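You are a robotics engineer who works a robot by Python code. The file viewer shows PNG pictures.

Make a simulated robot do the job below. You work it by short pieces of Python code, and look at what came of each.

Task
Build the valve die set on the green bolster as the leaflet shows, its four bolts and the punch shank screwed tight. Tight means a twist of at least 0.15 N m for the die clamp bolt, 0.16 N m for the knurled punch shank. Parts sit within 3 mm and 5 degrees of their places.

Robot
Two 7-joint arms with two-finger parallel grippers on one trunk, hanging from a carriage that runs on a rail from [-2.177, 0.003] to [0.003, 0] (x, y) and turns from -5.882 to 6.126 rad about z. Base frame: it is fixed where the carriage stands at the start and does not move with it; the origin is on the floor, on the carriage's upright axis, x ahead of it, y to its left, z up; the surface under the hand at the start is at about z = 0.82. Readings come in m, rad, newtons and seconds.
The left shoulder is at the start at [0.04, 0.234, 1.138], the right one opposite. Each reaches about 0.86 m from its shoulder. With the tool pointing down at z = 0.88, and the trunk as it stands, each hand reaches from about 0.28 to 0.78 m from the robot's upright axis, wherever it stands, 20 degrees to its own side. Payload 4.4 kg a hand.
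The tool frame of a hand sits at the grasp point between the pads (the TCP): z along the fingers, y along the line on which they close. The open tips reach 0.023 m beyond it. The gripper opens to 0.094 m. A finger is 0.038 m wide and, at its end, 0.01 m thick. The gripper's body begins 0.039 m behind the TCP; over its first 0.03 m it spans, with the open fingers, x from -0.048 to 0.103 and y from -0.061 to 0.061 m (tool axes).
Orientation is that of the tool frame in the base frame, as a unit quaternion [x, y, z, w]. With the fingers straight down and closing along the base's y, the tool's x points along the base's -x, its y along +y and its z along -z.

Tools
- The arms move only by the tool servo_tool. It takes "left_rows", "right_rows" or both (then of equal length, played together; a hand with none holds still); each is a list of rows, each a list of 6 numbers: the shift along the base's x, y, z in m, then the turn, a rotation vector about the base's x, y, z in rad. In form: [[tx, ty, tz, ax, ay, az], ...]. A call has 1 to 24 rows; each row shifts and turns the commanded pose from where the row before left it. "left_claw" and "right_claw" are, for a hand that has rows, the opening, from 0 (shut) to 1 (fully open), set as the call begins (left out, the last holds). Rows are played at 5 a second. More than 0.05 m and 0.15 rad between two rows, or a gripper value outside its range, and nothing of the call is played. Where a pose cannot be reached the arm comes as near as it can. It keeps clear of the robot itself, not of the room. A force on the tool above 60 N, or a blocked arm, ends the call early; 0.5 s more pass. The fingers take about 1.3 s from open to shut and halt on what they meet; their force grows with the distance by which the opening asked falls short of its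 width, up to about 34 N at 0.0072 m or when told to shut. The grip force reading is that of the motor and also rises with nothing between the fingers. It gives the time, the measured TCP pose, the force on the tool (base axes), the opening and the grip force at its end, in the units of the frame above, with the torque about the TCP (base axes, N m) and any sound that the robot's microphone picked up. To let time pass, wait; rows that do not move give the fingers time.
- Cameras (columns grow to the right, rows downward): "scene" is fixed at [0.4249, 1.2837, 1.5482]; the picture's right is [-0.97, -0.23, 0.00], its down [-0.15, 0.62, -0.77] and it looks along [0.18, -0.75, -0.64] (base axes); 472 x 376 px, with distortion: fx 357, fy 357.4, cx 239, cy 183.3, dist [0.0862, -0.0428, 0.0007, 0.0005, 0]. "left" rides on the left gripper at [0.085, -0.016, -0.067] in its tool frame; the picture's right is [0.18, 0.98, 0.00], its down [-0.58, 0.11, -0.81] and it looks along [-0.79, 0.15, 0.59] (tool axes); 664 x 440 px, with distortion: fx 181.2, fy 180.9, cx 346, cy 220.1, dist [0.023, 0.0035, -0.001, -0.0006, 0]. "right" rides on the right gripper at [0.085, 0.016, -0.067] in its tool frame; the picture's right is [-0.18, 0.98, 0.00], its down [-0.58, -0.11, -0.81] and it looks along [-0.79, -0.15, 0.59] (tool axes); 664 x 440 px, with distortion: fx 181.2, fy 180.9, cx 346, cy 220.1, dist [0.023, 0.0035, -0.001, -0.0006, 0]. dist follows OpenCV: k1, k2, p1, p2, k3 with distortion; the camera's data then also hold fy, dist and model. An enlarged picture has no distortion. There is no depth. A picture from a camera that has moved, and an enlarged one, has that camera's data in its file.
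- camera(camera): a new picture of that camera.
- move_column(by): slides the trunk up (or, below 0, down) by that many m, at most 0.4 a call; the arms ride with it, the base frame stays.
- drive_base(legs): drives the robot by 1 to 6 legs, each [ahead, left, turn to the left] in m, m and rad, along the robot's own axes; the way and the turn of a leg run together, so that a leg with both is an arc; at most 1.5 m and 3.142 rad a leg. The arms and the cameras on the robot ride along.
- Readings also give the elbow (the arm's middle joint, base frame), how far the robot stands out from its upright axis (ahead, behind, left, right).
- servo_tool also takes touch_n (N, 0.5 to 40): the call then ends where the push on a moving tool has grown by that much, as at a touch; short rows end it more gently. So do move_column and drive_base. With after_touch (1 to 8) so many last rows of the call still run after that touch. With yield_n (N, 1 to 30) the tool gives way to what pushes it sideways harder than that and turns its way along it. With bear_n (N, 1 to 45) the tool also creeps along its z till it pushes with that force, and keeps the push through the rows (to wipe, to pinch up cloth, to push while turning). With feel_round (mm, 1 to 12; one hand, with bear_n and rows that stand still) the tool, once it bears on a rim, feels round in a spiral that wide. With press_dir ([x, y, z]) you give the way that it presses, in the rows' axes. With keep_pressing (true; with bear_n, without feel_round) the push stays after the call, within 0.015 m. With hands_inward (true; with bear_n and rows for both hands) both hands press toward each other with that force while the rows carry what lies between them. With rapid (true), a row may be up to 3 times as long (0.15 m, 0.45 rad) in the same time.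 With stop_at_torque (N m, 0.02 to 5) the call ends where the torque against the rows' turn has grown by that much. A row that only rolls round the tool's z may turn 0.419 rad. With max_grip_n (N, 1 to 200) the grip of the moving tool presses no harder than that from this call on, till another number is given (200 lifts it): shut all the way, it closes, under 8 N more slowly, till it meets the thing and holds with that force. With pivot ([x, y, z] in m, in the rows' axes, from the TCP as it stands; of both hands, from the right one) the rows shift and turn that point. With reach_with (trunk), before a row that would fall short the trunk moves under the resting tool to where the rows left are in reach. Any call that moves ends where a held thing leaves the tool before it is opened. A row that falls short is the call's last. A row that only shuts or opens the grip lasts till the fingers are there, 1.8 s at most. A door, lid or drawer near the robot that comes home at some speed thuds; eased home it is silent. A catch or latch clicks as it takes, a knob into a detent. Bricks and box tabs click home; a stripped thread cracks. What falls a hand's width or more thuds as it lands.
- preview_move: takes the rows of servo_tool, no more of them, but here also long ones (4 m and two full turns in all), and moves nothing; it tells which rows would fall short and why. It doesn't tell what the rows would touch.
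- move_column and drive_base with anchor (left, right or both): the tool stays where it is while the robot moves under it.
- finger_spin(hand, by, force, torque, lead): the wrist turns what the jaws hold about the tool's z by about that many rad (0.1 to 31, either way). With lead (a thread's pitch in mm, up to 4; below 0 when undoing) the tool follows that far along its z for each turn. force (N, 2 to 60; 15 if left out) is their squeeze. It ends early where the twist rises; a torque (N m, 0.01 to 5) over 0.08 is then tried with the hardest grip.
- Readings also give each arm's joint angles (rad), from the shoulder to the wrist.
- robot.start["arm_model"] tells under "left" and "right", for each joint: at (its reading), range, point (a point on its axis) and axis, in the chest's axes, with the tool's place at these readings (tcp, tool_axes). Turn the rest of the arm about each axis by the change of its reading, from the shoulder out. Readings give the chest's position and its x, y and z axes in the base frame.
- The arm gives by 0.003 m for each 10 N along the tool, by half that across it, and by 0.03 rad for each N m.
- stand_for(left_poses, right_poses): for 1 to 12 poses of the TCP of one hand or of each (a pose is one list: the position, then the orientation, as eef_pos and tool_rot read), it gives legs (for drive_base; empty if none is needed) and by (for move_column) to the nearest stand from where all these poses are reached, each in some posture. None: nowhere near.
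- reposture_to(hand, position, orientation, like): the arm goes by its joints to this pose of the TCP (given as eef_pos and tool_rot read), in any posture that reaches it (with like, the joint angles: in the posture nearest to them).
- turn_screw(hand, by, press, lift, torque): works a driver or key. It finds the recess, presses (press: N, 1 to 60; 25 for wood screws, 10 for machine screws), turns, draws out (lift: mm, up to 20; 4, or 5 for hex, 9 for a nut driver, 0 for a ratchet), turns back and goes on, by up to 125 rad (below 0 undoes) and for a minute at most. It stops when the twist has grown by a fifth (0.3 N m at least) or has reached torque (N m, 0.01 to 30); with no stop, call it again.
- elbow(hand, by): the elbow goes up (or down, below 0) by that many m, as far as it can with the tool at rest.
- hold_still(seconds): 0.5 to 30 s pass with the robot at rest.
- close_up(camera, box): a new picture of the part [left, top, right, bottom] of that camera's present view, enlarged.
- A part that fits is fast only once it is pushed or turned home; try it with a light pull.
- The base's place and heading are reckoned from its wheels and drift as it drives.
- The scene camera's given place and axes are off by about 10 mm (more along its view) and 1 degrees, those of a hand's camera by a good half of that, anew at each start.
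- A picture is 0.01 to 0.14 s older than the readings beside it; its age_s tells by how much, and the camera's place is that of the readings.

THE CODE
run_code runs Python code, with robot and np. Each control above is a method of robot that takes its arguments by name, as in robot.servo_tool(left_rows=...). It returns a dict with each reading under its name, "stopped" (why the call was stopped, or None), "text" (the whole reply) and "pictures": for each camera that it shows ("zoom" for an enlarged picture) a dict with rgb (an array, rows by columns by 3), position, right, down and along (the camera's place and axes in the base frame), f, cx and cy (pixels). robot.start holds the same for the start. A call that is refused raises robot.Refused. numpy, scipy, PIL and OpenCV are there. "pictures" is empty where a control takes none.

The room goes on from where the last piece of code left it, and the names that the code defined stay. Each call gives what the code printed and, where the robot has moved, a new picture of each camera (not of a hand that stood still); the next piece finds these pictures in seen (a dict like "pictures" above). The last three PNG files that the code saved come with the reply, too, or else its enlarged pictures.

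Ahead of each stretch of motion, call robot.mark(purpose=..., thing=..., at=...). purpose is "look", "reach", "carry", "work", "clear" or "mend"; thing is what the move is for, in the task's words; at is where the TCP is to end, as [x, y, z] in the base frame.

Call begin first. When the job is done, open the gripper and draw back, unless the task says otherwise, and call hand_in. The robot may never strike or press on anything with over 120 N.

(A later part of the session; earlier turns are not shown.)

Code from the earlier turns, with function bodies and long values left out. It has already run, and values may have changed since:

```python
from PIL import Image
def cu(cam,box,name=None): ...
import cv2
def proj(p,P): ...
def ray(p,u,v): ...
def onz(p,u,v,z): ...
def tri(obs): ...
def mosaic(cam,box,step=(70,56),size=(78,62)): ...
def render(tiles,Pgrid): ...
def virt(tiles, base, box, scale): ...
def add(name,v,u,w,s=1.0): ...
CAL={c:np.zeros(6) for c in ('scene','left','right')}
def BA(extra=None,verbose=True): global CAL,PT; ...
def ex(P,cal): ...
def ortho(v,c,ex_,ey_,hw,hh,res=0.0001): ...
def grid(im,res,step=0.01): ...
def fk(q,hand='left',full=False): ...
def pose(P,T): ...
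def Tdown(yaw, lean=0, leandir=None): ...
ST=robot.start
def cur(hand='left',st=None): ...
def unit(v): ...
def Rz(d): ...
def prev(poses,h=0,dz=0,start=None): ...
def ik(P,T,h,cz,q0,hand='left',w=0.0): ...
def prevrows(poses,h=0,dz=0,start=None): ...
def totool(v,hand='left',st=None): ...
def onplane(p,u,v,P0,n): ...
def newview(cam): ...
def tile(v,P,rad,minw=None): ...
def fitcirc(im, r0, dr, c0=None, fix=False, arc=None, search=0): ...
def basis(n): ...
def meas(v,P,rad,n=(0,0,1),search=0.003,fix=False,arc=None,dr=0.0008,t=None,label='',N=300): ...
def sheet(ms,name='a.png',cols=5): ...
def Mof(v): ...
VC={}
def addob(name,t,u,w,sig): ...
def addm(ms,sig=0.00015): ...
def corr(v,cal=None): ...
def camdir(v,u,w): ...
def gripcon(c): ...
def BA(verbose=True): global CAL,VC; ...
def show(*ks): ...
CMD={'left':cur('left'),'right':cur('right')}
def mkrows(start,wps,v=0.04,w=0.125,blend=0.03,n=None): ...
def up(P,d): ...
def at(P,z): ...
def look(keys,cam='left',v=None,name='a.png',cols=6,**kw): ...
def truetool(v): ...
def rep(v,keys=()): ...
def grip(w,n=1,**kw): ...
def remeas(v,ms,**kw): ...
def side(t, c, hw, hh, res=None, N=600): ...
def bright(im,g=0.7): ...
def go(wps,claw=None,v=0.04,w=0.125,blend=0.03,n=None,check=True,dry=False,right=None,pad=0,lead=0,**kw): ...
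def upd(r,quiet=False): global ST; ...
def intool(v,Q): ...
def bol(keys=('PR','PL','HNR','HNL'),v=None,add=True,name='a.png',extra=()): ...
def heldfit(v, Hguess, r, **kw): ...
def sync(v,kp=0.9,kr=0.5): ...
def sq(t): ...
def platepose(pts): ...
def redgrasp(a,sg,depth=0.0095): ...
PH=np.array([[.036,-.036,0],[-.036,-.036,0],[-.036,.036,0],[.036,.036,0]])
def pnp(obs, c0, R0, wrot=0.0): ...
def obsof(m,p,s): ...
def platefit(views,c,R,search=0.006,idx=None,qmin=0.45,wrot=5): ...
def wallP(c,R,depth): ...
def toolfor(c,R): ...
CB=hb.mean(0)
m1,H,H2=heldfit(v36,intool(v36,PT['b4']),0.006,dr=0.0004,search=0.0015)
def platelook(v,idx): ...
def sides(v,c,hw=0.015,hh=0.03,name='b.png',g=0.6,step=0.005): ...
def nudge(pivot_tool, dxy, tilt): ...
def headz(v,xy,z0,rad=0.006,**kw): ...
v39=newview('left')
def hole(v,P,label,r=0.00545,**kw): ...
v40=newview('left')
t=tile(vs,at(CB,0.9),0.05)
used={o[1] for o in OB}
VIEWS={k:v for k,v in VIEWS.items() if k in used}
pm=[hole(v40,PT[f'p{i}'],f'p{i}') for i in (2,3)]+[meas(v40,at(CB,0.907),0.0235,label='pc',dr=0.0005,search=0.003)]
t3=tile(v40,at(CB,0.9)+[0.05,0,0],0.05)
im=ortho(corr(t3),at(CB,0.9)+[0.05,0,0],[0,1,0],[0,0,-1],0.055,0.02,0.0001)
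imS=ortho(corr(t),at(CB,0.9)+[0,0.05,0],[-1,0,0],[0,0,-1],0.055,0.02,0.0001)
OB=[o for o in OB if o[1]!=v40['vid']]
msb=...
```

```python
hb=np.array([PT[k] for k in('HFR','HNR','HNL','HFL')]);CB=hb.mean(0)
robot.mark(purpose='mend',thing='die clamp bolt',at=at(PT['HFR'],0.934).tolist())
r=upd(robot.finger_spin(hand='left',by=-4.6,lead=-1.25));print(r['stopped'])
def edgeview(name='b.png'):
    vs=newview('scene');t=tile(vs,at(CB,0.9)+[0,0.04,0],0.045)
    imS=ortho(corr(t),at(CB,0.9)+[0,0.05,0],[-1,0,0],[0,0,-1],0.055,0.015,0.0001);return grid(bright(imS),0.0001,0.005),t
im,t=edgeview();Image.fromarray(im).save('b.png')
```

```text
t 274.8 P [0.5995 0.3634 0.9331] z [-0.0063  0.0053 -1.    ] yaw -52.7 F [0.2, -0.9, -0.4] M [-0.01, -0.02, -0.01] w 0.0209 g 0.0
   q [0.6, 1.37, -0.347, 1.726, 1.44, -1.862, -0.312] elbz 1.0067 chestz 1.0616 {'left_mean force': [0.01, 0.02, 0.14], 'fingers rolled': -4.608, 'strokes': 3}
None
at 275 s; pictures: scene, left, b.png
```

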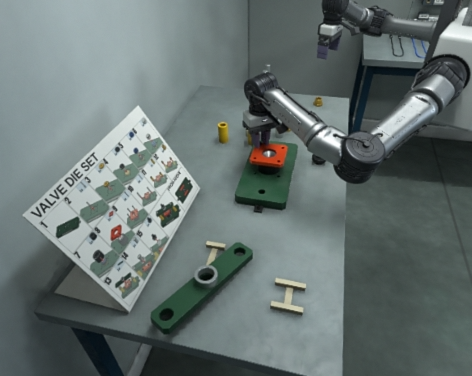

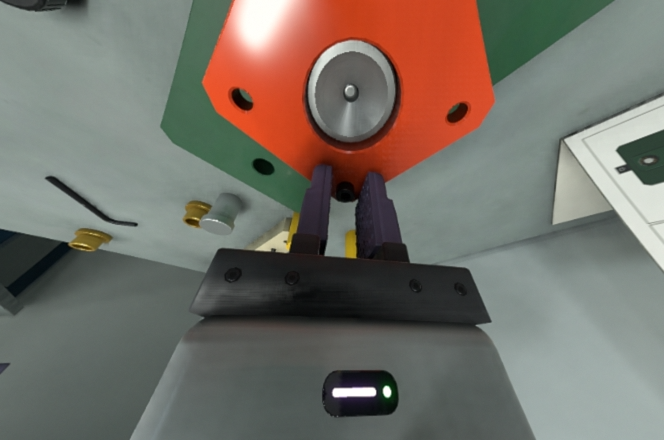

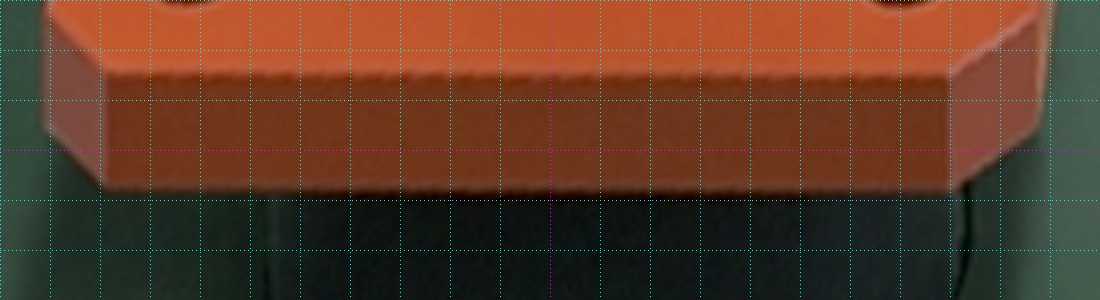

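```python
v41=newview('left')
for i in range(4): PT[f'p{i}']=at(CB,0.908)+PH[i]
def platerel(v,idx,z=0.908):
    pm=[hole(v,at(CB,z)+PH[i],f'p{i}') for i in idx]
    print([(k['name'],np.round((k['Q']-at(CB,z)-PH[i])*1000,1)[:2].tolist(),round(float(k['r'])*1000,2),round(float(k['q']),2)) for k,i in zip(pm,idx)]);return pm
_,msb=bol(('PR',),v=v41,add=False);pm=platerel(v41,(1,3));m,z=headz(v41,PT['HFR'],0.916)
t2=tile(v41,at(PT['HFR'],0.912),0.012);im,a,res=side(t2,at(PT['HFR'],0.912),0.012,0.012,res=0.00008)
sheet(msb+pm+[m,cv2.resize(bright(im,0.5),(300,300))])
P,T=cur();CMD['left']=(P,T)
go([(at(P,0.96),Tdown(-45)),(at(PT['b3'],0.955)+[-0.01,0.02,0],Tdown(0)),(at(PT['b3'],0.914),Tdown(0))],dry=True)
print(prevrows([(at(P,0.96),Tdown(-45)),(at(PT['b3'],0.955),Tdown(0)),(at(PT['b3'],0.914),Tdown(0)),(at(PT['b3'],1.02),Tdown(0)),(at(PT['HNL'],1.03),Tdown(0)),(at(PT['HNL'],0.94),Tdown(0))]))
```

```text
[('PR', [-0.8, -0.5], 0.75)]
[('p1', [-0.2, 1.0], 5.46, 0.94), ('p3', [0.2, 0.2], 5.46, 0.87)]
head top z 0.9152 lateral [-0.7 -0.8] r 6.16 q 0.69
13 every row is in reach
every row is in reach
at 275 s; pictures: scene, a.png
```

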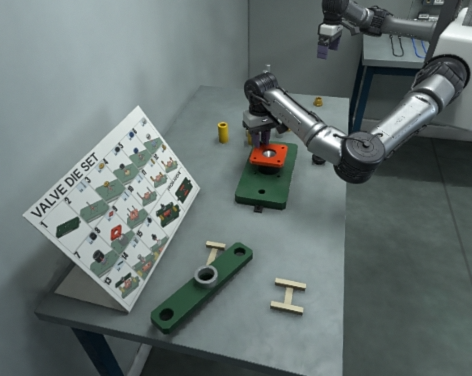

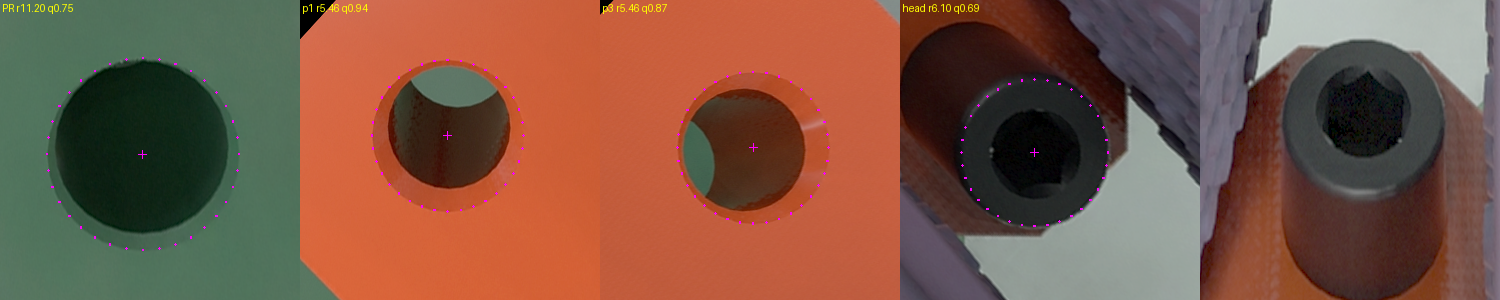

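```python
def fetch_bolt(key,others):
    global H
    robot.mark(purpose='reach',thing='die clamp bolt',at=up(PT[key],0.017).tolist())
    P,T=cur();CMD['left']=(P,T);y0=np.degrees(np.arctan2(-T[1,0],-T[0,0]))
    go([(at(P,0.962),Tdown(y0*0.95)),(at(PT[key],0.96)+[-0.01,0.02,0],Tdown(y0*0.08)),(at(PT[key],0.932),Tdown(0))],claw=0.026,blend=0.02)
    v,ms=look([key]+others,dr=0.0005);addm(ms);BA(False);rep(v,[key]);sync(v,kp=0.8,kr=0.6)
    assert ms[0]['q']>0.4 and np.linalg.norm(ms[0]['Q']-PT[key])<0.003
    go([(at(PT[key],0.923),Tdown(0)),(up(PT[key],0.0168),None)],v=0.008,blend=0.003)
    grip(0)
    v=newview('left');m1,H,H2=heldfit(v,intool(v,PT[key]),0.0061,dr=0.0004,search=0.0015)
    assert 0.0105<ST['left_grip_width']<0.0135
    return ms+[m1]
def carry_bolt(hk,i):
    robot.mark(purpose='carry',thing='die clamp bolt',at=at(PT[hk],0.939).tolist())
    p0=CMD['left'][0];T=Tdown(0);tgt=at(PT[hk]-T@H,1.003)
    go([(at(p0,0.975),T),(at(p0,1.022)+[-0.015,0.04,0],T),(at(tgt,1.022)+[0.005,-0.012,0],T),(tgt,T)],blend=0.02)
    v=newview('left');S=sides(v,at(PT[hk],0.93),hh=0.035);return v,S
ms=fetch_bolt('b3',['b2']);sheet(ms)
v42,S=carry_bolt('HNL',2)
```

```text
t 277.7 P [0.6639 0.1289 0.9318] z [-0.002  0.004 -1.   ] yaw 0.0 F [0.0, -0.1, -0.4] M [-0.02, -0.01, 0.0] w 0.0262 g 0.1
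   q [1.365, 0.911, -1.161, 1.536, 1.435, -1.817, 0.958] elbz 1.0212 chestz 1.0605 {}
   err mm [-0.1 -0.7 -0.2] mrad [4. 2. 0.]
b3 [-1.  0.]; b2 [-1.2  0. ]; 
cal [ 1.6501 -0.2718 -2.8566  5.1906 -7.7084  0.1777] g [ 0.1045  1.3116 -0.0193] rms 0.47 bad [('PR', 1, 2.7)]
true-cmd mm [ 0.4 -0.1  0.4] mrad [ 2.8  3.4 -1.2]
b3 [0.6638 0.1296 0.8973] in tool [ 0.5  0.  35.2]
t 278.8 P [0.6635 0.1287 0.914 ] z [-0.002  0.004 -1.   ] yaw -0.1 F [-0.4, 0.1, -0.5] M [0.0, -0.01, -0.02] w 0.0262 g 0.0
   q [1.333, 0.916, -1.164, 1.543, 1.419, -1.785, 0.956] elbz 1.0154 chestz 1.0605 {}
   err mm [-0.3 -0.9 -0.1] mrad [ 4.  2. -2.]
t 279.8 P [0.6635 0.1288 0.914 ] z [-0.002 -0.006 -1.   ] yaw 0.2 F [-0.3, -0.2, -0.2] M [-0.02, 0.03, -0.01] w 0.0114 g 33.3
   q [1.332, 0.918, -1.162, 1.545, 1.419, -1.78, 0.962] elbz 1.0115 chestz 1.0605 {'left_mean force': [0.08, 0.04, -0.11]}
held in tool [ 1.59 -0.05 16.1 ] r 6.07 q 0.61 by size [ 1.15  0.03 16.53]
t 282.9 P [0.5293 0.4357 1.0042] z [-0.002 -0.004 -1.   ] yaw 0.2 F [-0.6, -0.1, 0.6] M [-0.01, 0.04, 0.04] w 0.0114 g 34.0
   q [1.531, 1.707, -1.234, 1.822, 1.655, -1.859, 0.51] elbz 1.0713 chestz 1.0605 {}
   err mm [-0.2 -0.3  1.2] mrad [-4.  2.  4.]
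axes [-0.9938 -0.1109  0.    ] [ 0.1792 -0.9838  0.    ]
at 283 s; pictures: scene, left, a.png, b.png
```

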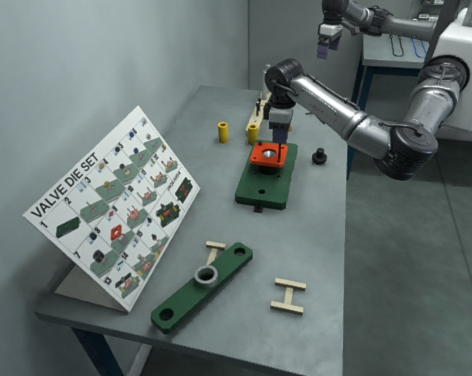

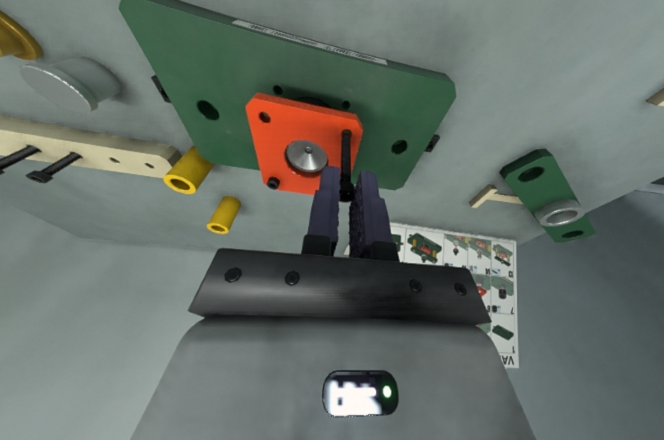

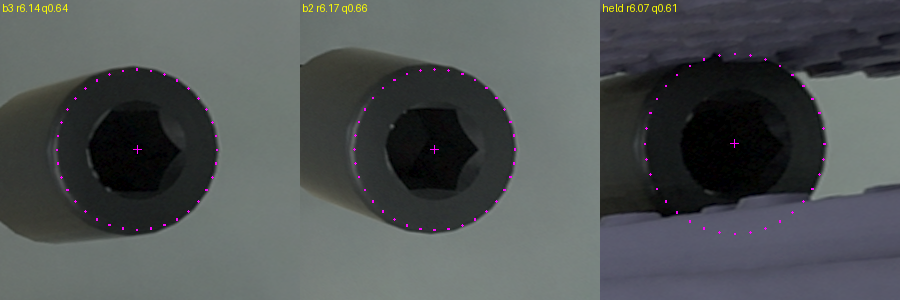

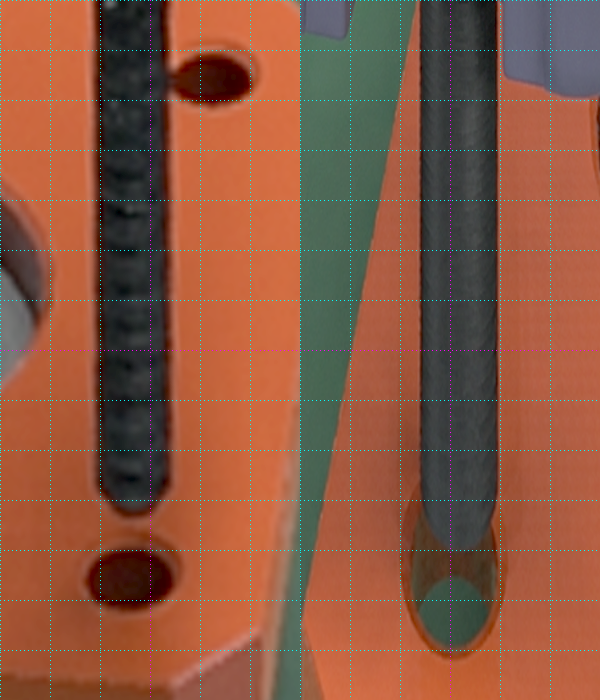

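```python
Pn,Tn=nudge([0,0,0.089],[0.0,0.0003],[0.0,0.0,0])
r=go([(up(Pn,-0.004),Tn),(up(Pn,-0.071),Tn)],v=0.005,blend=0.001,touch_n=6)
v43=newview('left');print(truetool(v43)[0]);S=sides(v43,at(PT['HNL'],0.875),hh=0.035,hw=0.015)
```

```text
t 286.5 P [0.5298 0.4353 0.9367] z [-0.004 -0.006 -1.   ] yaw 0.2 F [-2.7, -3.2, 1.7] M [-0.04, 0.04, -0.04] w 0.0114 g 34.1
   q [1.431, 1.745, -1.342, 1.859, 1.625, -1.651, 0.499] elbz 1.0728 chestz 1.0604 {'stopped in row 16 (left hand)': "the force on the tool changed by as much as was asked; the commanded pose now lies on the row's line, as far along as the tool got"}
STOPPED stopped in row 16 (left hand): the force on the tool changed by as much as was asked; the commanded pose now lies on the row's line, as far along as the tool got
[0.5296 0.4362 0.937 ]
axes [-0.9938 -0.1109  0.    ] [ 0.1642 -0.9864  0.    ]
at 286 s; pictures: scene, left, b.png
```

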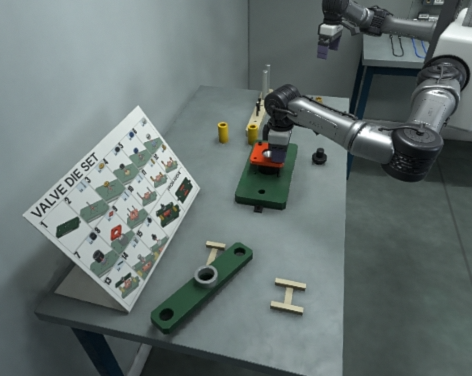

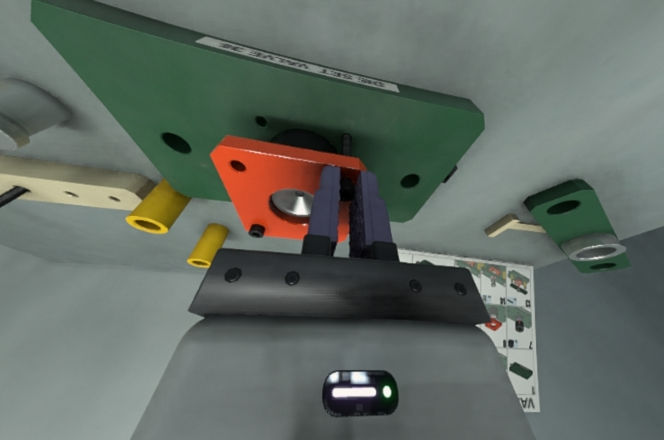

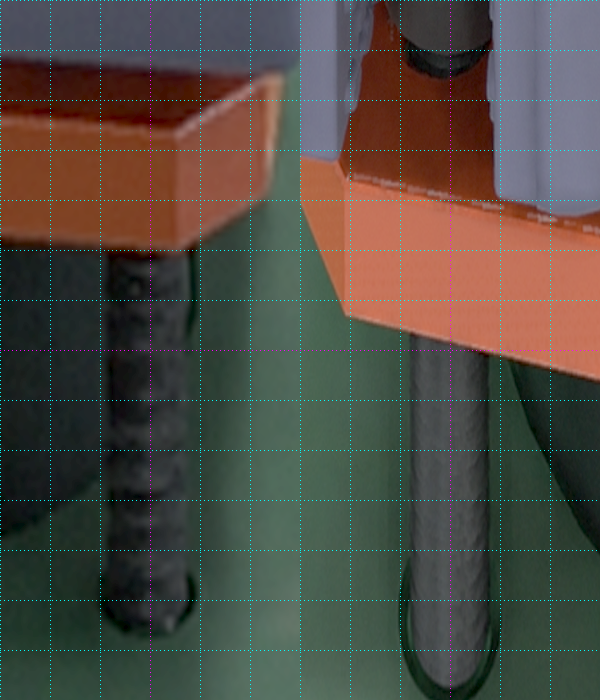

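```python
def centre_on(v,xy,z):
    P,T=truetool(v);P=(P+cur()[0])/2 if v['vid'] not in VC else P
    d=at(xy,z)-P;print('centre by',np.round(d*1000,1))
    upd(robot.servo_tool(left_rows=[[0.]*6,[0.]*6,d.tolist()+[0.,0,0]],left_claw=0.02/0.094))
_,msb=bol(('PR','PL','HNR'),v=v43)
robot.mark(purpose='work',thing='die clamp bolt',at=at(PT['HNL'],0.933).tolist())
m,z=headz(v43,PT['HNL'],0.921)
centre_on(v43,PT['HNL'],z+0.017)
r=upd(robot.finger_spin(hand='left',by=31,lead=1.25,torque=0.07));print(r['stopped'])
v44=newview('left');m,z=headz(v44,PT['HNL'],0.916);t2=tile(v44,at(PT['HNL'],0.912),0.02);im,t=edgeview();Image.fromarray(im).save('b.png');sheet([m,sq(t2),sq(t)])
```

```text
[('PR', [-0.2, 0.1], 0.77), ('PL', [-0.3, -0.2], 0.66), ('HNR', [-0.1, 0.1], 0.88)]
cal [ 1.651  -0.2655 -2.8469  5.2439 -7.7091  0.1727] g [ 0.1055  1.3122 -0.0186] rms 0.46 bad [('PR', 1, 2.7)]
head top z 0.9204 lateral [-0.   0.2] r 6.07 q 0.56
centre by [-1.8 -0.3  0.2]
t 288.4 P [0.5281 0.4365 0.9383] z [-0.002 -0.006 -1.   ] yaw 0.3 F [-0.4, 0.2, 0.0] M [-0.01, 0.02, -0.02] w 0.0203 g 0.0
   q [1.431, 1.749, -1.34, 1.864, 1.625, -1.653, 0.501] elbz 1.0719 chestz 1.0604 {}
t 355.2 P [0.5288 0.4354 0.9344] z [-0.014   0.0001 -0.9999] yaw 179.0 F [-0.1, -0.5, -1.0] M [0.02, -0.03, 0.0] w 0.0201 g 0.0
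   q [0.696, 1.838, -0.789, 1.864, 1.751, -1.454, -2.681] elbz 1.1341 chestz 1.0604 {'left_mean force': [-0.04, 0.41, 0.04], 'fingers rolled': 21.991, 'strokes': 8}
None
head top z 0.9175 lateral [-0.1  0.5] r 6.05 q 0.72
at 355 s; pictures: scene, left, b.png, a.png
```

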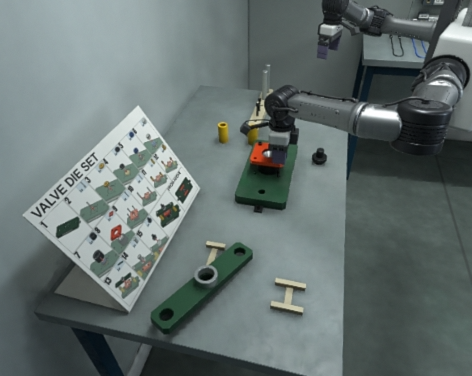

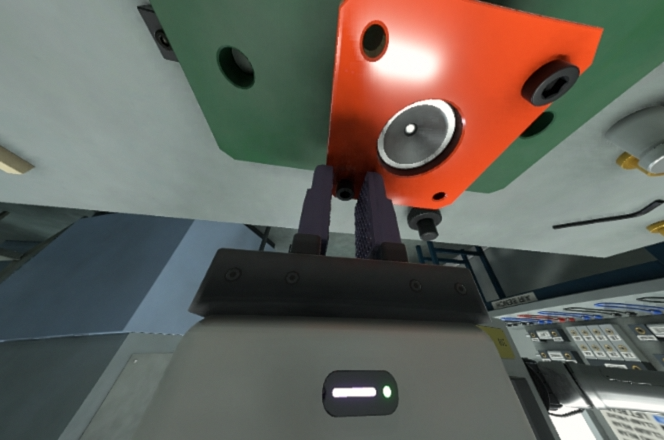

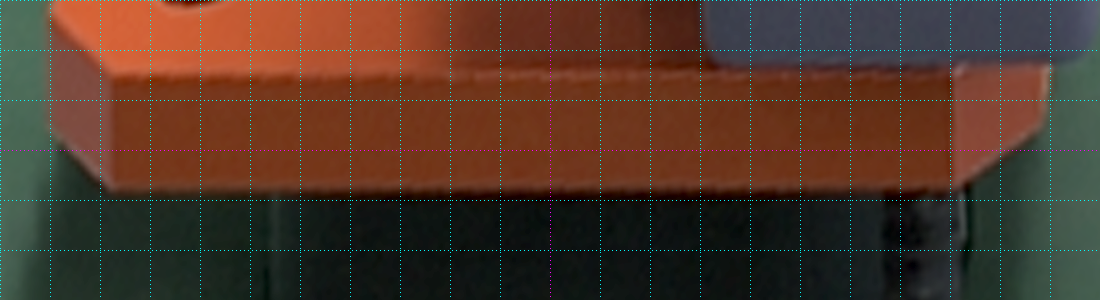

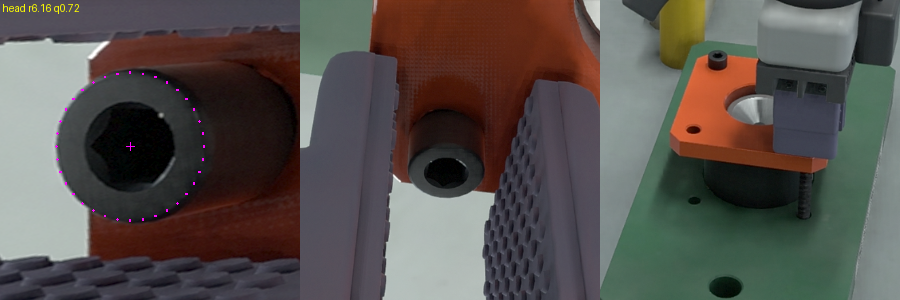

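```python
mm=[meas(v44,PT['PL'],0.0112,label='PL',dr=0.0005,search=0.004)];print(mm[0]['Q']-PT['PL'],mm[0]['q']);pm=platerel(v44,(1,3))
if mm[0]['q']>0.6: addm(mm);BA(False)
r=upd(robot.finger_spin(hand='left',by=9,lead=1.25,torque=0.07));print(r['stopped'])
v45=newview('left');m,z=headz(v45,PT['HNL'],0.916);t2=tile(v45,at(PT['HNL'],0.912),0.02);im,t=edgeview();Image.fromarray(im).save('b.png');sheet(mm+[m,sq(t2),sq(t)])
```

```text
[-0.0015  0.0005  0.    ] 1.0
[('p1', [-0.4, 1.4], 5.42, 0.78), ('p3', [-0.3, 1.0], 5.42, 1.0)]
cal [ 1.6497 -0.2596 -3.1606  5.2602 -7.5812  0.3428] g [ 0.1174  1.376  -0.116 ] rms 0.47 bad [('PR', 1, 2.7)]
t 384.1 P [0.5273 0.4356 0.9331] z [-0.0116  0.005  -0.9999] yaw -9.8 F [-0.9, -0.3, 0.3] M [0.03, 0.02, 0.01] w 0.019 g 0.0
   q [0.499, 1.901, -0.677, 1.866, 1.808, -1.36, 0.291] elbz 1.1625 chestz 1.0604 {'left_mean force': [-0.02, 0.16, 0.22], 'fingers rolled': 3.211, 'strokes': 4}
the twist at the wrist rose to the torque asked for
head top z 0.9152 lateral [ 0.  -0.1] r 6.18 q 0.86
at 384 s; pictures: scene, left, b.png, a.png
```

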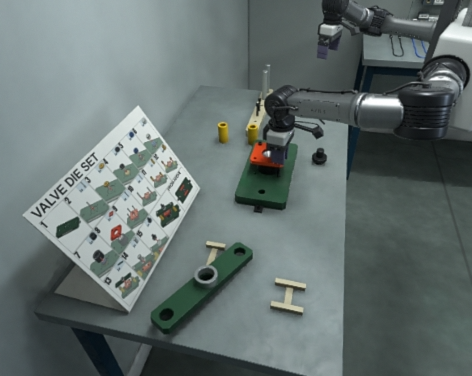

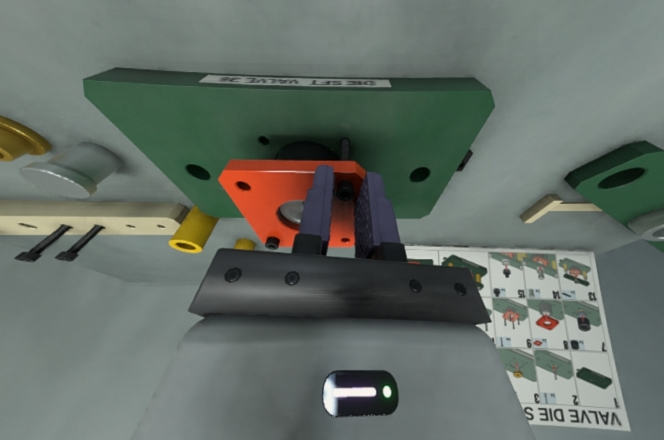

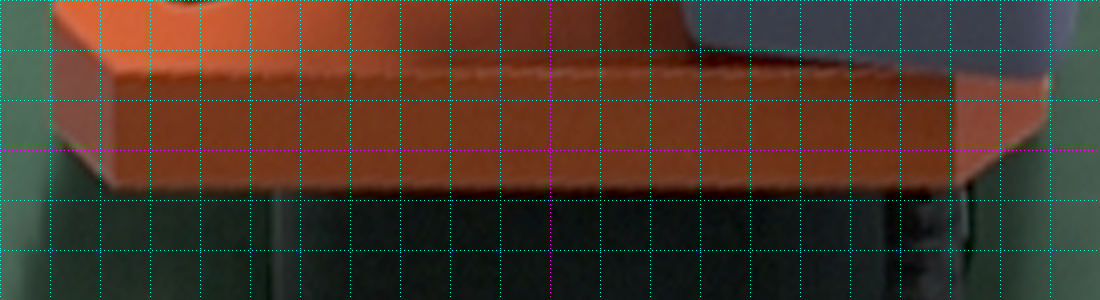

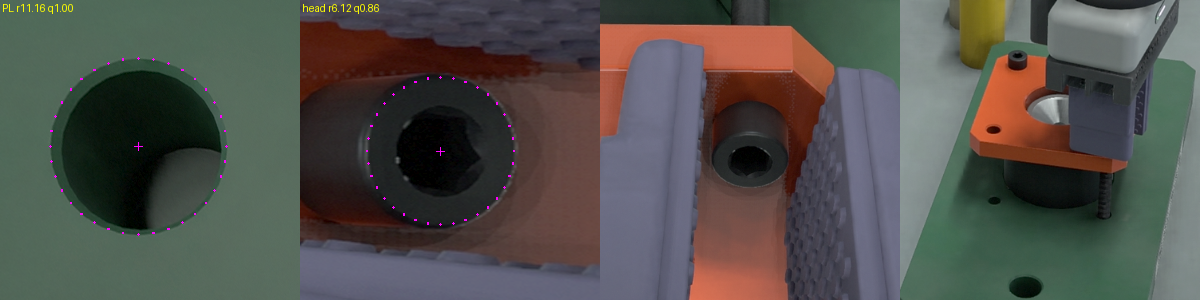

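```python
ms=fetch_bolt('b2',['b1']);sheet(ms)
v46,S=carry_bolt('HFL',3)
```

```text
t 387.0 P [0.6625 0.09   0.9333] z [ 0.002  0.002 -1.   ] yaw 0.3 F [-0.8, 0.4, 0.1] M [0.02, -0.01, 0.04] w 0.026 g 0.1
   q [1.415, 0.841, -1.232, 1.518, 1.449, -1.789, 1.028] elbz 1.0299 chestz 1.0608 {}
   err mm [-1.3  0.8  1.3] mrad [ 2. -2.  6.]
b2 [1.2 1.2]; b1 [1.1 0.7]; 
cal [ 1.6208 -0.2473 -3.1673  5.1701 -7.3743  0.0747] g [ 0.1574  1.3799 -0.1467] rms 0.47 bad [('PR', 1, 2.7)]
true-cmd mm [-0.8  0.7  1.7] mrad [ 4.1 -3.5  3.1]
b2 [0.6638 0.0895 0.8976] in tool [-0.6 -0.5 36.1]
t 388.1 P [0.665  0.0893 0.9135] z [-0.006 -0.    -1.   ] yaw 0.3 F [-0.2, 0.7, -0.2] M [0.0, 0.0, 0.0] w 0.026 g 0.1
   q [1.382, 0.838, -1.237, 1.508, 1.436, -1.759, 1.019] elbz 1.0186 chestz 1.0607 {}
   err mm [ 1.2 -0.2 -0.9] mrad [0. 6. 6.]
t 389.1 P [0.6651 0.0892 0.9134] z [-0.006 -0.002 -1.   ] yaw 0.3 F [0.6, 0.7, -0.2] M [-0.02, -0.02, 0.02] w 0.0115 g 34.5
   q [1.382, 0.838, -1.237, 1.508, 1.436, -1.759, 1.019] elbz 1.0176 chestz 1.0607 {'left_mean force': [0.09, -0.42, 0.42]}
held in tool [ 0.41  0.13 16.47] r 6.2 q 0.53 by size [ 1.8  -0.11 15.13]
t 392.1 P [0.6013 0.4362 1.0018] z [-0.006  0.002 -1.   ] yaw 0.1 F [0.3, 0.8, 0.2] M [-0.01, 0.0, 0.0] w 0.0115 g 34.5
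   q [1.648, 1.527, -1.346, 1.562, 1.573, -1.874, 0.415] elbz 1.0674 chestz 1.0583 {}
   err mm [ 1.2  0.4 -1.2] mrad [2. 6. 2.]
axes [-0.9812 -0.1932  0.    ] [ 0.1618 -0.9868  0.    ]
at 392 s; pictures: scene, left, a.png, b.png
```

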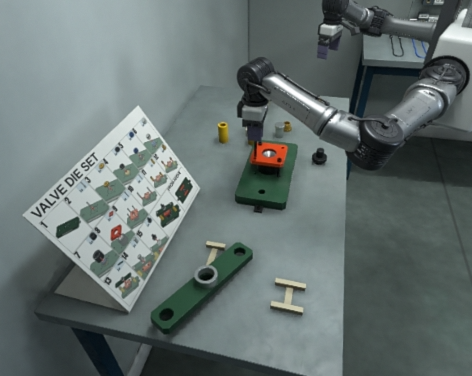

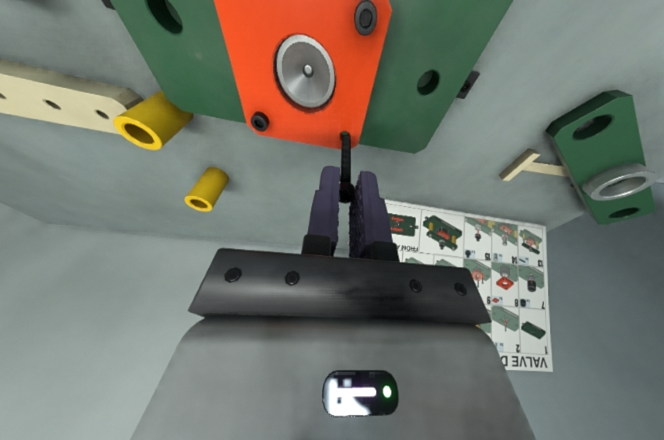

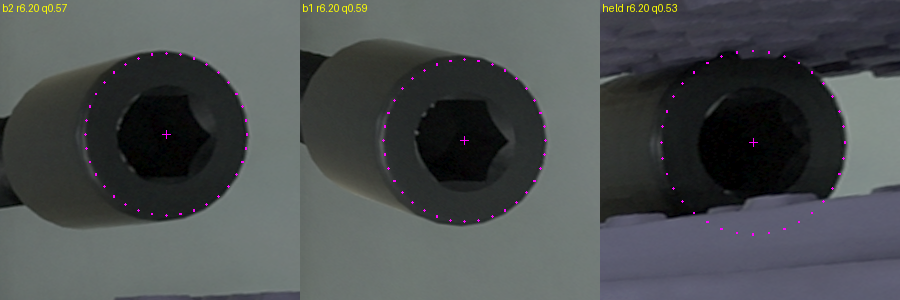

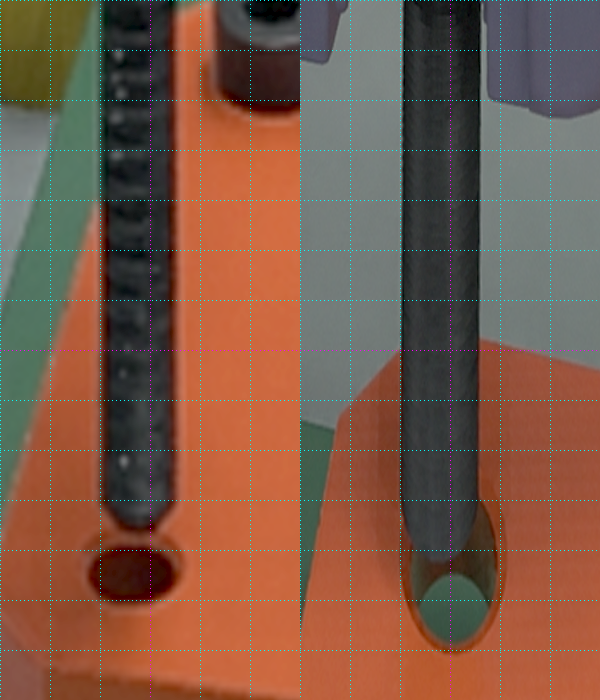

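```python
Pn,Tn=nudge([0,0,0.089],[0.0006,-0.0012],[0.0,0.0,0])
r=go([(up(Pn,-0.003),Tn),(up(Pn,-0.070),Tn)],v=0.005,blend=0.001,touch_n=6)
v47=newview('left');_,msb=bol(('PR','PL'),v=v47);print(truetool(v47)[0],PT['HFL']);m,z=headz(v47,PT['HFL'],0.921);S=sides(v47,at(PT['HFL'],0.875),hh=0.035,hw=0.015)
```

```text
t 396.0 P [0.6013 0.4361 0.936 ] z [-0.004  0.002 -1.   ] yaw 0.1 F [-2.1, 4.7, 0.0] M [0.07, 0.01, 0.02] w 0.0115 g 33.8
   q [1.525, 1.557, -1.41, 1.6, 1.573, -1.691, 0.426] elbz 1.0611 chestz 1.0576 {'stopped in row 16 (left hand)': "the force on the tool changed by as much as was asked; the commanded pose now lies on the row's line, as far along as the tool got"}
STOPPED stopped in row 16 (left hand): the force on the tool changed by as much as was asked; the commanded pose now lies on the row's line, as far along as the tool got
[('PR', [-0.8, 0.5], 0.55), ('PL', [-0.7, -1.0], 0.58)]
cal [ 1.6257 -0.2167 -3.1309  5.3781 -7.3648  0.0172] g [ 0.1567  1.3699 -0.168 ] rms 0.47 bad [('PR', 1, 2.8)]
[0.6017 0.4358 0.9366] [0.5996 0.4359 0.8498]
head top z 0.9195 lateral [-0.4  1.8] r 6.05 q 0.39
axes [-0.9812 -0.1932  0.    ] [ 0.18   -0.9837  0.    ]
at 396 s; pictures: scene, left, b.png
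```

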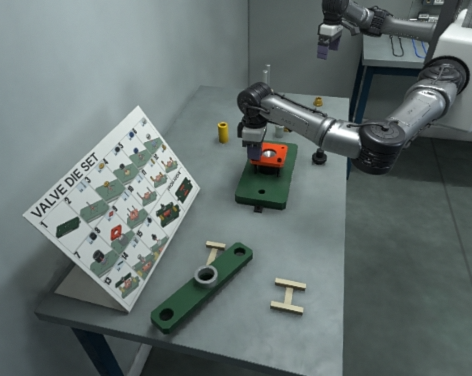

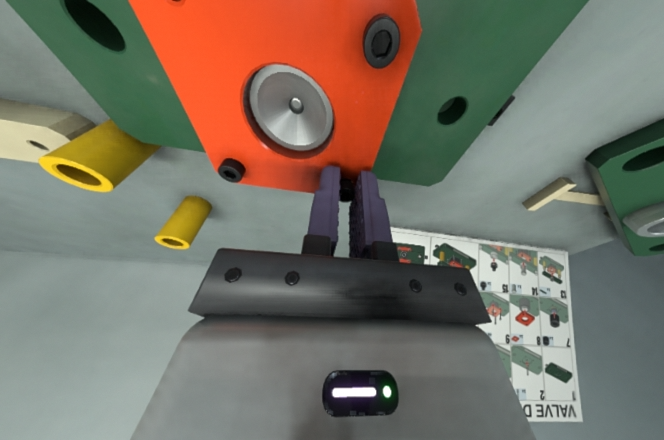

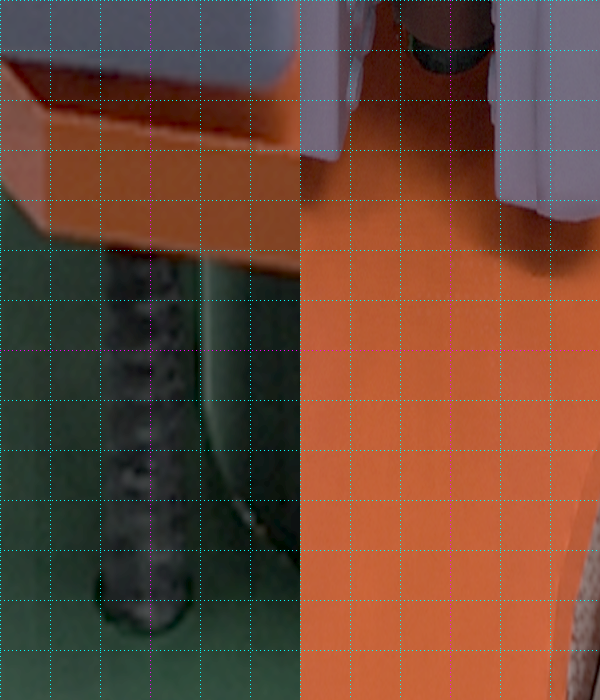

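```python
def centre_on(v,xy,z):
    P,T=truetool(v);F=np.array(ST['left_contact_force']);P=P-F*[0.00015,0.00015,0.0003]
    d=at(xy,z)-P;print('centre by',np.round(d*1000,1))
    upd(robot.servo_tool(left_rows=[[0.]*6,[0.]*6,d.tolist()+[0.,0,0]],left_claw=0.02/0.094))
def runin(torque=0.07,total=36):
    done=0
    while done<total-0.5:
        r=upd(robot.finger_spin(hand='left',by=min(31,total-done),lead=1.25,torque=torque));done+=r['fingers rolled'];print('rolled',done,r['stopped'])
        if r['stopped']: break
    return r
robot.mark(purpose='work',thing='die clamp bolt',at=at(PT['HFL'],0.933).tolist())
centre_on(v47,PT['HFL'],0.9378)
r=runin(total=30)
v48=newview('left');m,z=headz(v48,PT['HFL'],0.916);t2=tile(v48,at(PT['HFL'],0.912),0.02);im,t=edgeview();Image.fromarray(im).save('b.png');sheet([m,sq(t2),sq(t)])
```

```text
centre by [-2.3  0.9  1.2]
t 398.1 P [0.5985 0.4355 0.9386] z [-0.004  0.002 -1.   ] yaw 0.1 F [0.4, -0.3, -0.4] M [0.0, -0.01, 0.01] w 0.0207 g 0.0
   q [1.525, 1.562, -1.407, 1.609, 1.574, -1.695, 0.428] elbz 1.0621 chestz 1.0574 {}
t 464.4 P [0.5989 0.4343 0.9312] z [-0.0033  0.0158 -0.9999] yaw -170.8 F [0.6, 0.3, 0.1] M [-0.02, -0.03, 0.01] w 0.0202 g 0.1
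   q [0.583, 1.555, -0.468, 1.616, 1.55, -1.695, -2.555] elbz 1.0571 chestz 1.0574 {'left_mean force': [0.08, 0.05, 0.14], 'fingers rolled': 21.817, 'strokes': 8}
rolled 21.817 None
t 493.9 P [0.5987 0.4344 0.9309] z [ 0.0003  0.0141 -0.9999] yaw -19.0 F [0.4, -1.1, 0.2] M [0.01, -0.01, 0.01] w 0.0201 g 0.1
   q [0.508, 1.559, -0.396, 1.618, 1.552, -1.688, 0.098] elbz 1.0571 chestz 1.0574 {'left_mean force': [0.29, -0.07, 0.2], 'fingers rolled': 3.211, 'strokes': 4}
rolled 25.028 the twist at the wrist rose to the torque asked for
head top z 0.9156 lateral [0.  0.2] r 6.13 q 0.8
at 494 s; pictures: scene, left, b.png, a.png
```

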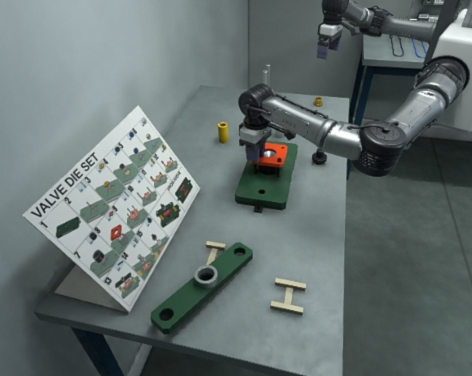

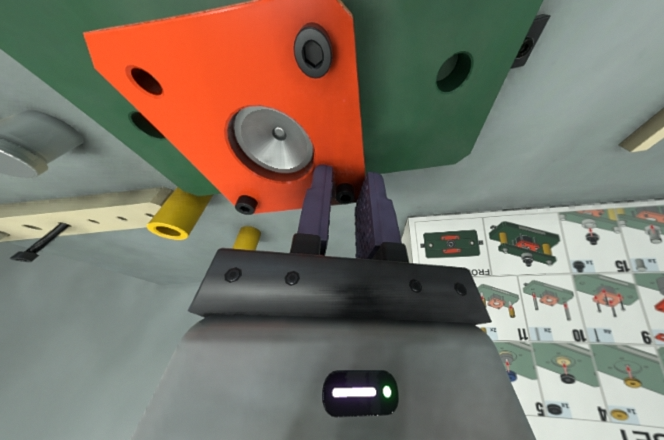

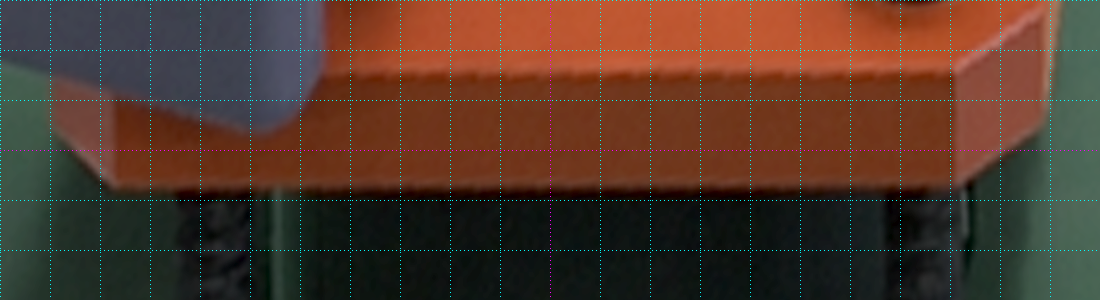

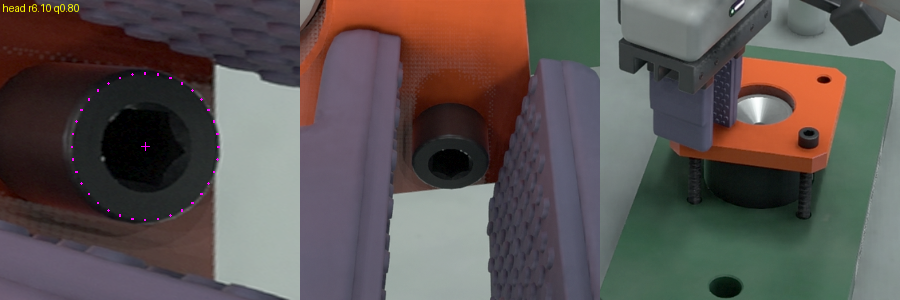

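```python
ms=fetch_bolt('b1',[]);sheet(ms)
v49,S=carry_bolt('HNR',1)
```

```text
t 497.0 P [0.6652 0.0502 0.9326] z [ 0.002  0.004 -1.   ] yaw -0.2 F [1.0, 0.7, 0.2] M [-0.01, 0.02, 0.02] w 0.026 g 0.0
   q [1.454, 0.754, -1.272, 1.463, 1.459, -1.777, 1.056] elbz 1.0314 chestz 1.0568 {}
   err mm [1.4 0.8 0.6] mrad [ 4. -2. -4.]
b1 [ 0.4 -0.2]; 
cal [ 1.6202 -0.2184 -3.1477  5.3376 -7.3258 -0.0508] g [ 0.1442  1.3696 -0.1873] rms 0.47 bad [('PR', 1, 2.8)]
true-cmd mm [1.3 0.8 0.8] mrad [ 2.5 -0.  -4. ]
b1 [0.6639 0.0493 0.8976] in tool [ 1.2 -1.  35.2]
t 498.1 P [0.6631 0.0483 0.9151] z [-0.     0.004 -1.   ] yaw 0.2 F [0.3, -0.9, 0.2] M [0.01, -0.02, -0.02] w 0.026 g 0.1
   q [1.424, 0.756, -1.278, 1.471, 1.442, -1.751, 1.072] elbz 1.0221 chestz 1.0568 {}
   err mm [-0.8 -1.   0.7] mrad [4. 0. 4.]
t 499.1 P [0.6632 0.0481 0.9151] z [-0.     0.002 -1.   ] yaw 0.2 F [0.5, -0.7, -0.6] M [0.02, 0.0, 0.01] w 0.0113 g 33.7
   q [1.424, 0.756, -1.278, 1.471, 1.442, -1.751, 1.07] elbz 1.0221 chestz 1.0568 {'left_mean force': [-0.05, -0.06, -0.11]}
held in tool [ 0.36  0.05 16.81] r 6.1 q 0.58 by size [ 0.4   0.04 16.77]
t 502.1 P [0.5277 0.3626 1.0029] z [-0.     0.002 -1.   ] yaw 0.2 F [-0.1, 0.7, 0.4] M [0.01, 0.01, 0.03] w 0.0113 g 33.9
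   q [1.574, 1.611, -1.26, 1.946, 1.688, -1.862, 0.735] elbz 1.0676 chestz 1.0588 {}
   err mm [-0.3 -1.2 -0.1] mrad [2. 0. 4.]
axes [-0.9948 -0.1023  0.    ] [ 0.1784 -0.984   0.    ]
at 502 s; pictures: scene, left, a.png, b.png
```

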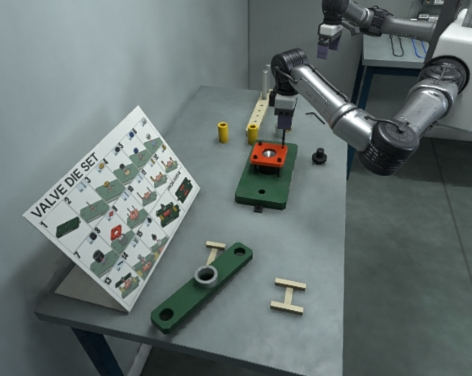

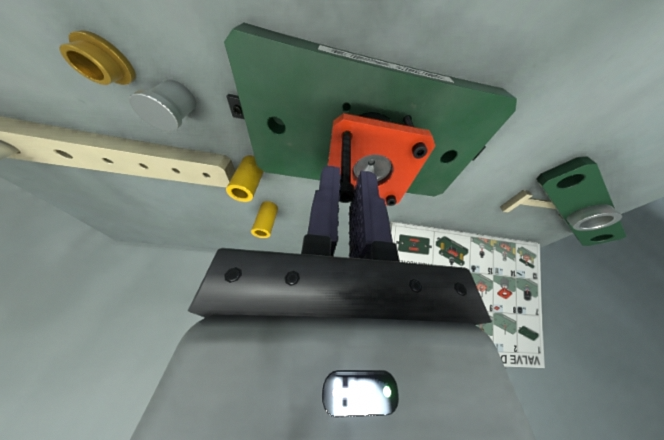

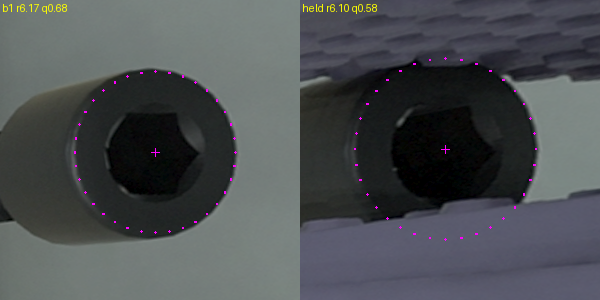

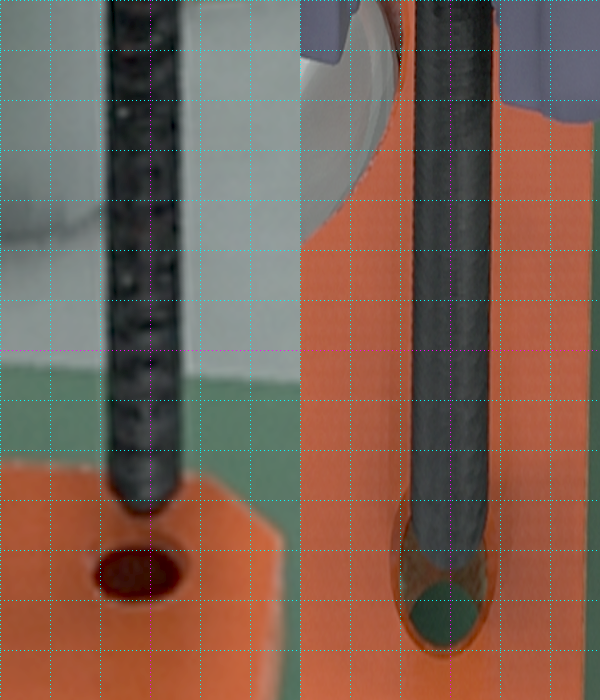

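```python
Pn,Tn=nudge([0,0,0.089],[0.0003,0.0005],[-0.003,0.0,0])
r=go([(up(Pn,-0.003),Tn),(up(Pn,-0.070),Tn)],v=0.005,blend=0.001,touch_n=6)
v50=newview('left');_,msb=bol(('PR','PL'),v=v50);print(truetool(v50)[0],PT['HNR']);m,z=headz(v50,PT['HNR'],0.921);S=sides(v50,at(PT['HNR'],0.875),hh=0.035,hw=0.015)
```

```text
t 505.9 P [0.5273 0.3627 0.938 ] z [-0.     0.002 -1.   ] yaw 0.1 F [-0.3, 0.0, -0.4] M [-0.05, 0.05, 0.03] w 0.0113 g 33.2
   q [1.459, 1.651, -1.346, 1.986, 1.623, -1.67, 0.721] elbz 1.0658 chestz 1.0587 {'stopped in row 16 (left hand)': "the force on the tool changed by as much as was asked; the commanded pose now lies on the row's line, as far along as the tool got"}
STOPPED stopped in row 16 (left hand): the force on the tool changed by as much as was asked; the commanded pose now lies on the row's line, as far along as the tool got
[('PR', [-0.2, 0.7], 0.68), ('PL', [-0.3, 0.7], 0.55)]
cal [ 1.6292 -0.2239 -3.1416  5.3165 -7.4421 -0.0255] g [ 0.1436  1.403  -0.1434] rms 0.47 bad [('PR', 1, 2.8)]
[0.5279 0.3642 0.9376] [0.5276 0.3639 0.8498]
head top z 0.9206 lateral [-0.2  1.3] r 5.7 q 0.31
axes [-0.9948 -0.1023  0.    ] [ 0.1658 -0.9862  0.    ]
at 506 s; pictures: scene, left, b.png
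```

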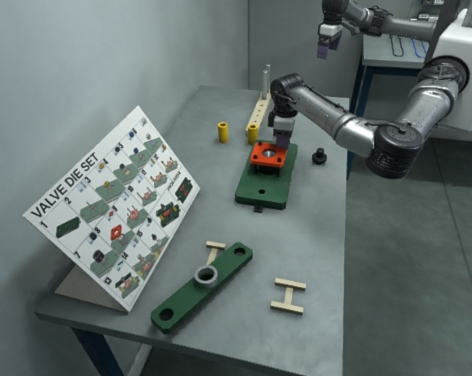

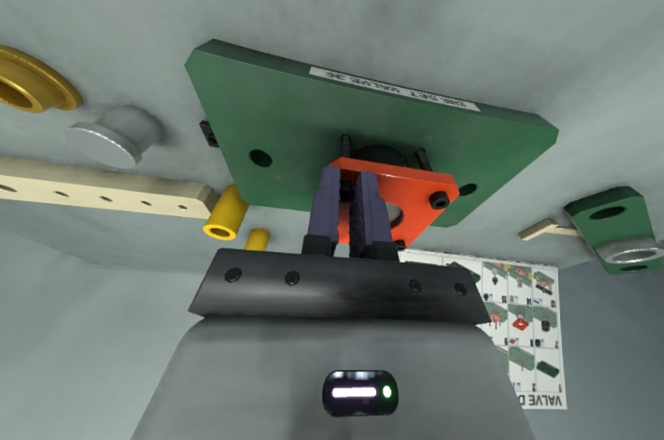

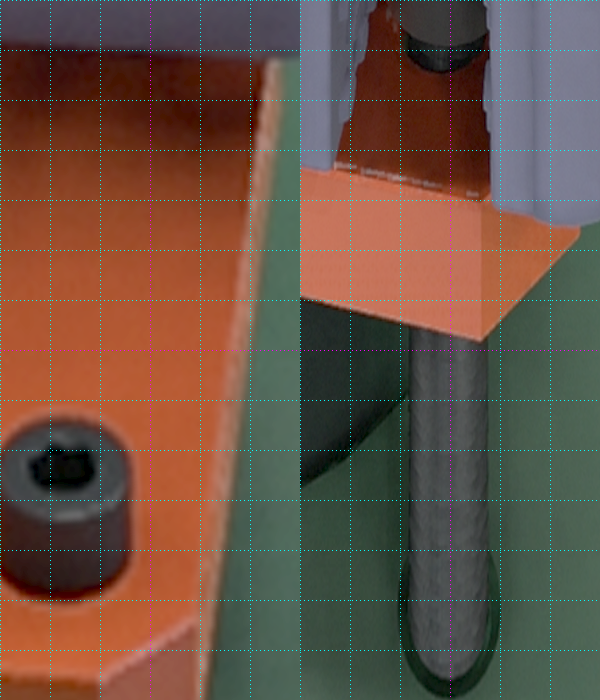

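```python
robot.mark(purpose='work',thing='die clamp bolt',at=at(PT['HNR'],0.933).tolist())
r=upd(robot.finger_spin(hand='left',by=21,lead=1.25,torque=0.07));print(r['stopped'])
if not r['stopped']:
    r=upd(robot.finger_spin(hand='left',by=9,lead=1.25,torque=0.22));print(r['stopped']);print(r['text'][:1500])
v51=newview('left');m,z=headz(v51,PT['HNR'],0.916);t2=tile(v51,at(PT['HNR'],0.912),0.02);im,t=edgeview();sheet([m,sq(t2),sq(t)])
```

```text
t 571.5 P [0.5269 0.3642 0.9336] z [ 0.0003 -0.0134 -0.9999] yaw -124.0 F [-0.1, 0.7, -0.1] M [0.02, 0.01, -0.07] w 0.0199 g 0.0
   q [0.56, 1.74, -0.572, 1.984, 1.709, -1.501, -1.47] elbz 1.1136 chestz 1.0588 {'left_mean force': [-0.03, 0.14, -0.04], 'fingers rolled': 20.996, 'strokes': 8}
None
t 607.2 P [0.5271 0.3631 0.9322] z [-0.0029 -0.0182 -0.9998] yaw -99.5 F [-0.9, -0.3, 0.5] M [-0.01, 0.02, 0.01] w 0.0205 g 0.1
   q [0.483, 1.763, -0.52, 1.981, 1.733, -1.466, -1.047] elbz 1.1211 chestz 1.0588 {'left_mean force': [0.06, -0.02, 0.0], 'fingers rolled': 9.006, 'strokes': 4}
None
clock: 607.2
left_eef_pos: [0.5271, 0.3631, 0.9322]
left_tool_rot: [0.763, 0.646, -0.007, 0.006]
left_contact_force: [-0.9, -0.3, 0.5]
left_mean force: [0.06, -0.02, 0.0]
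left_wrist_torque: [-0.01, 0.02, 0.01]
left_grip_width: 0.0205
left_grasp_force: 0.1
left_joint angles: [0.483, 1.763, -0.52, 1.981, 1.733, -1.466, -1.047]
left_elbow: [0.2598, 0.5488, 1.1211]
right_eef_pos: [0.438, -0.1857, 1.0166]
right_tool_rot: [0.187, 0.982, 0.0, 0.001]
right_contact_force: [0.0, 0.3, -0.1]
right_mean force: [-0.08, 0.1, -0.05]
right_wrist_torque: [0.0, 0.03, 0.0]
right_grip_width: 0.0939
right_grasp_force: 0.0
right_joint angles: [1.489, 0.251, -1.121, 1.726, 1.555, -2.007, 1.452]
right_elbow: [0.2704, -0.4319, 1.0427]
trunk travel left (down, up): [-0.195, 0.575]
robot x, y, heading: [-0.0005, -0.0005, -0.38]
stands out: [0.523, 0.094, 0.675, 0.371]
chest position: [-0.0003, 0.0003, 1.0588]
chest axes: [[0.9298, -0.3682, 0.0], [0.3682, 0.9298, 0.0], [0.0, 0.0, 1.0]]
fingers rolled: 9.006
strokes: 4
head top z 0.915 lateral [-0.9 -0. ] r 6.12 q 0.73
at 607 s; pictures: scene, left, a.png
```

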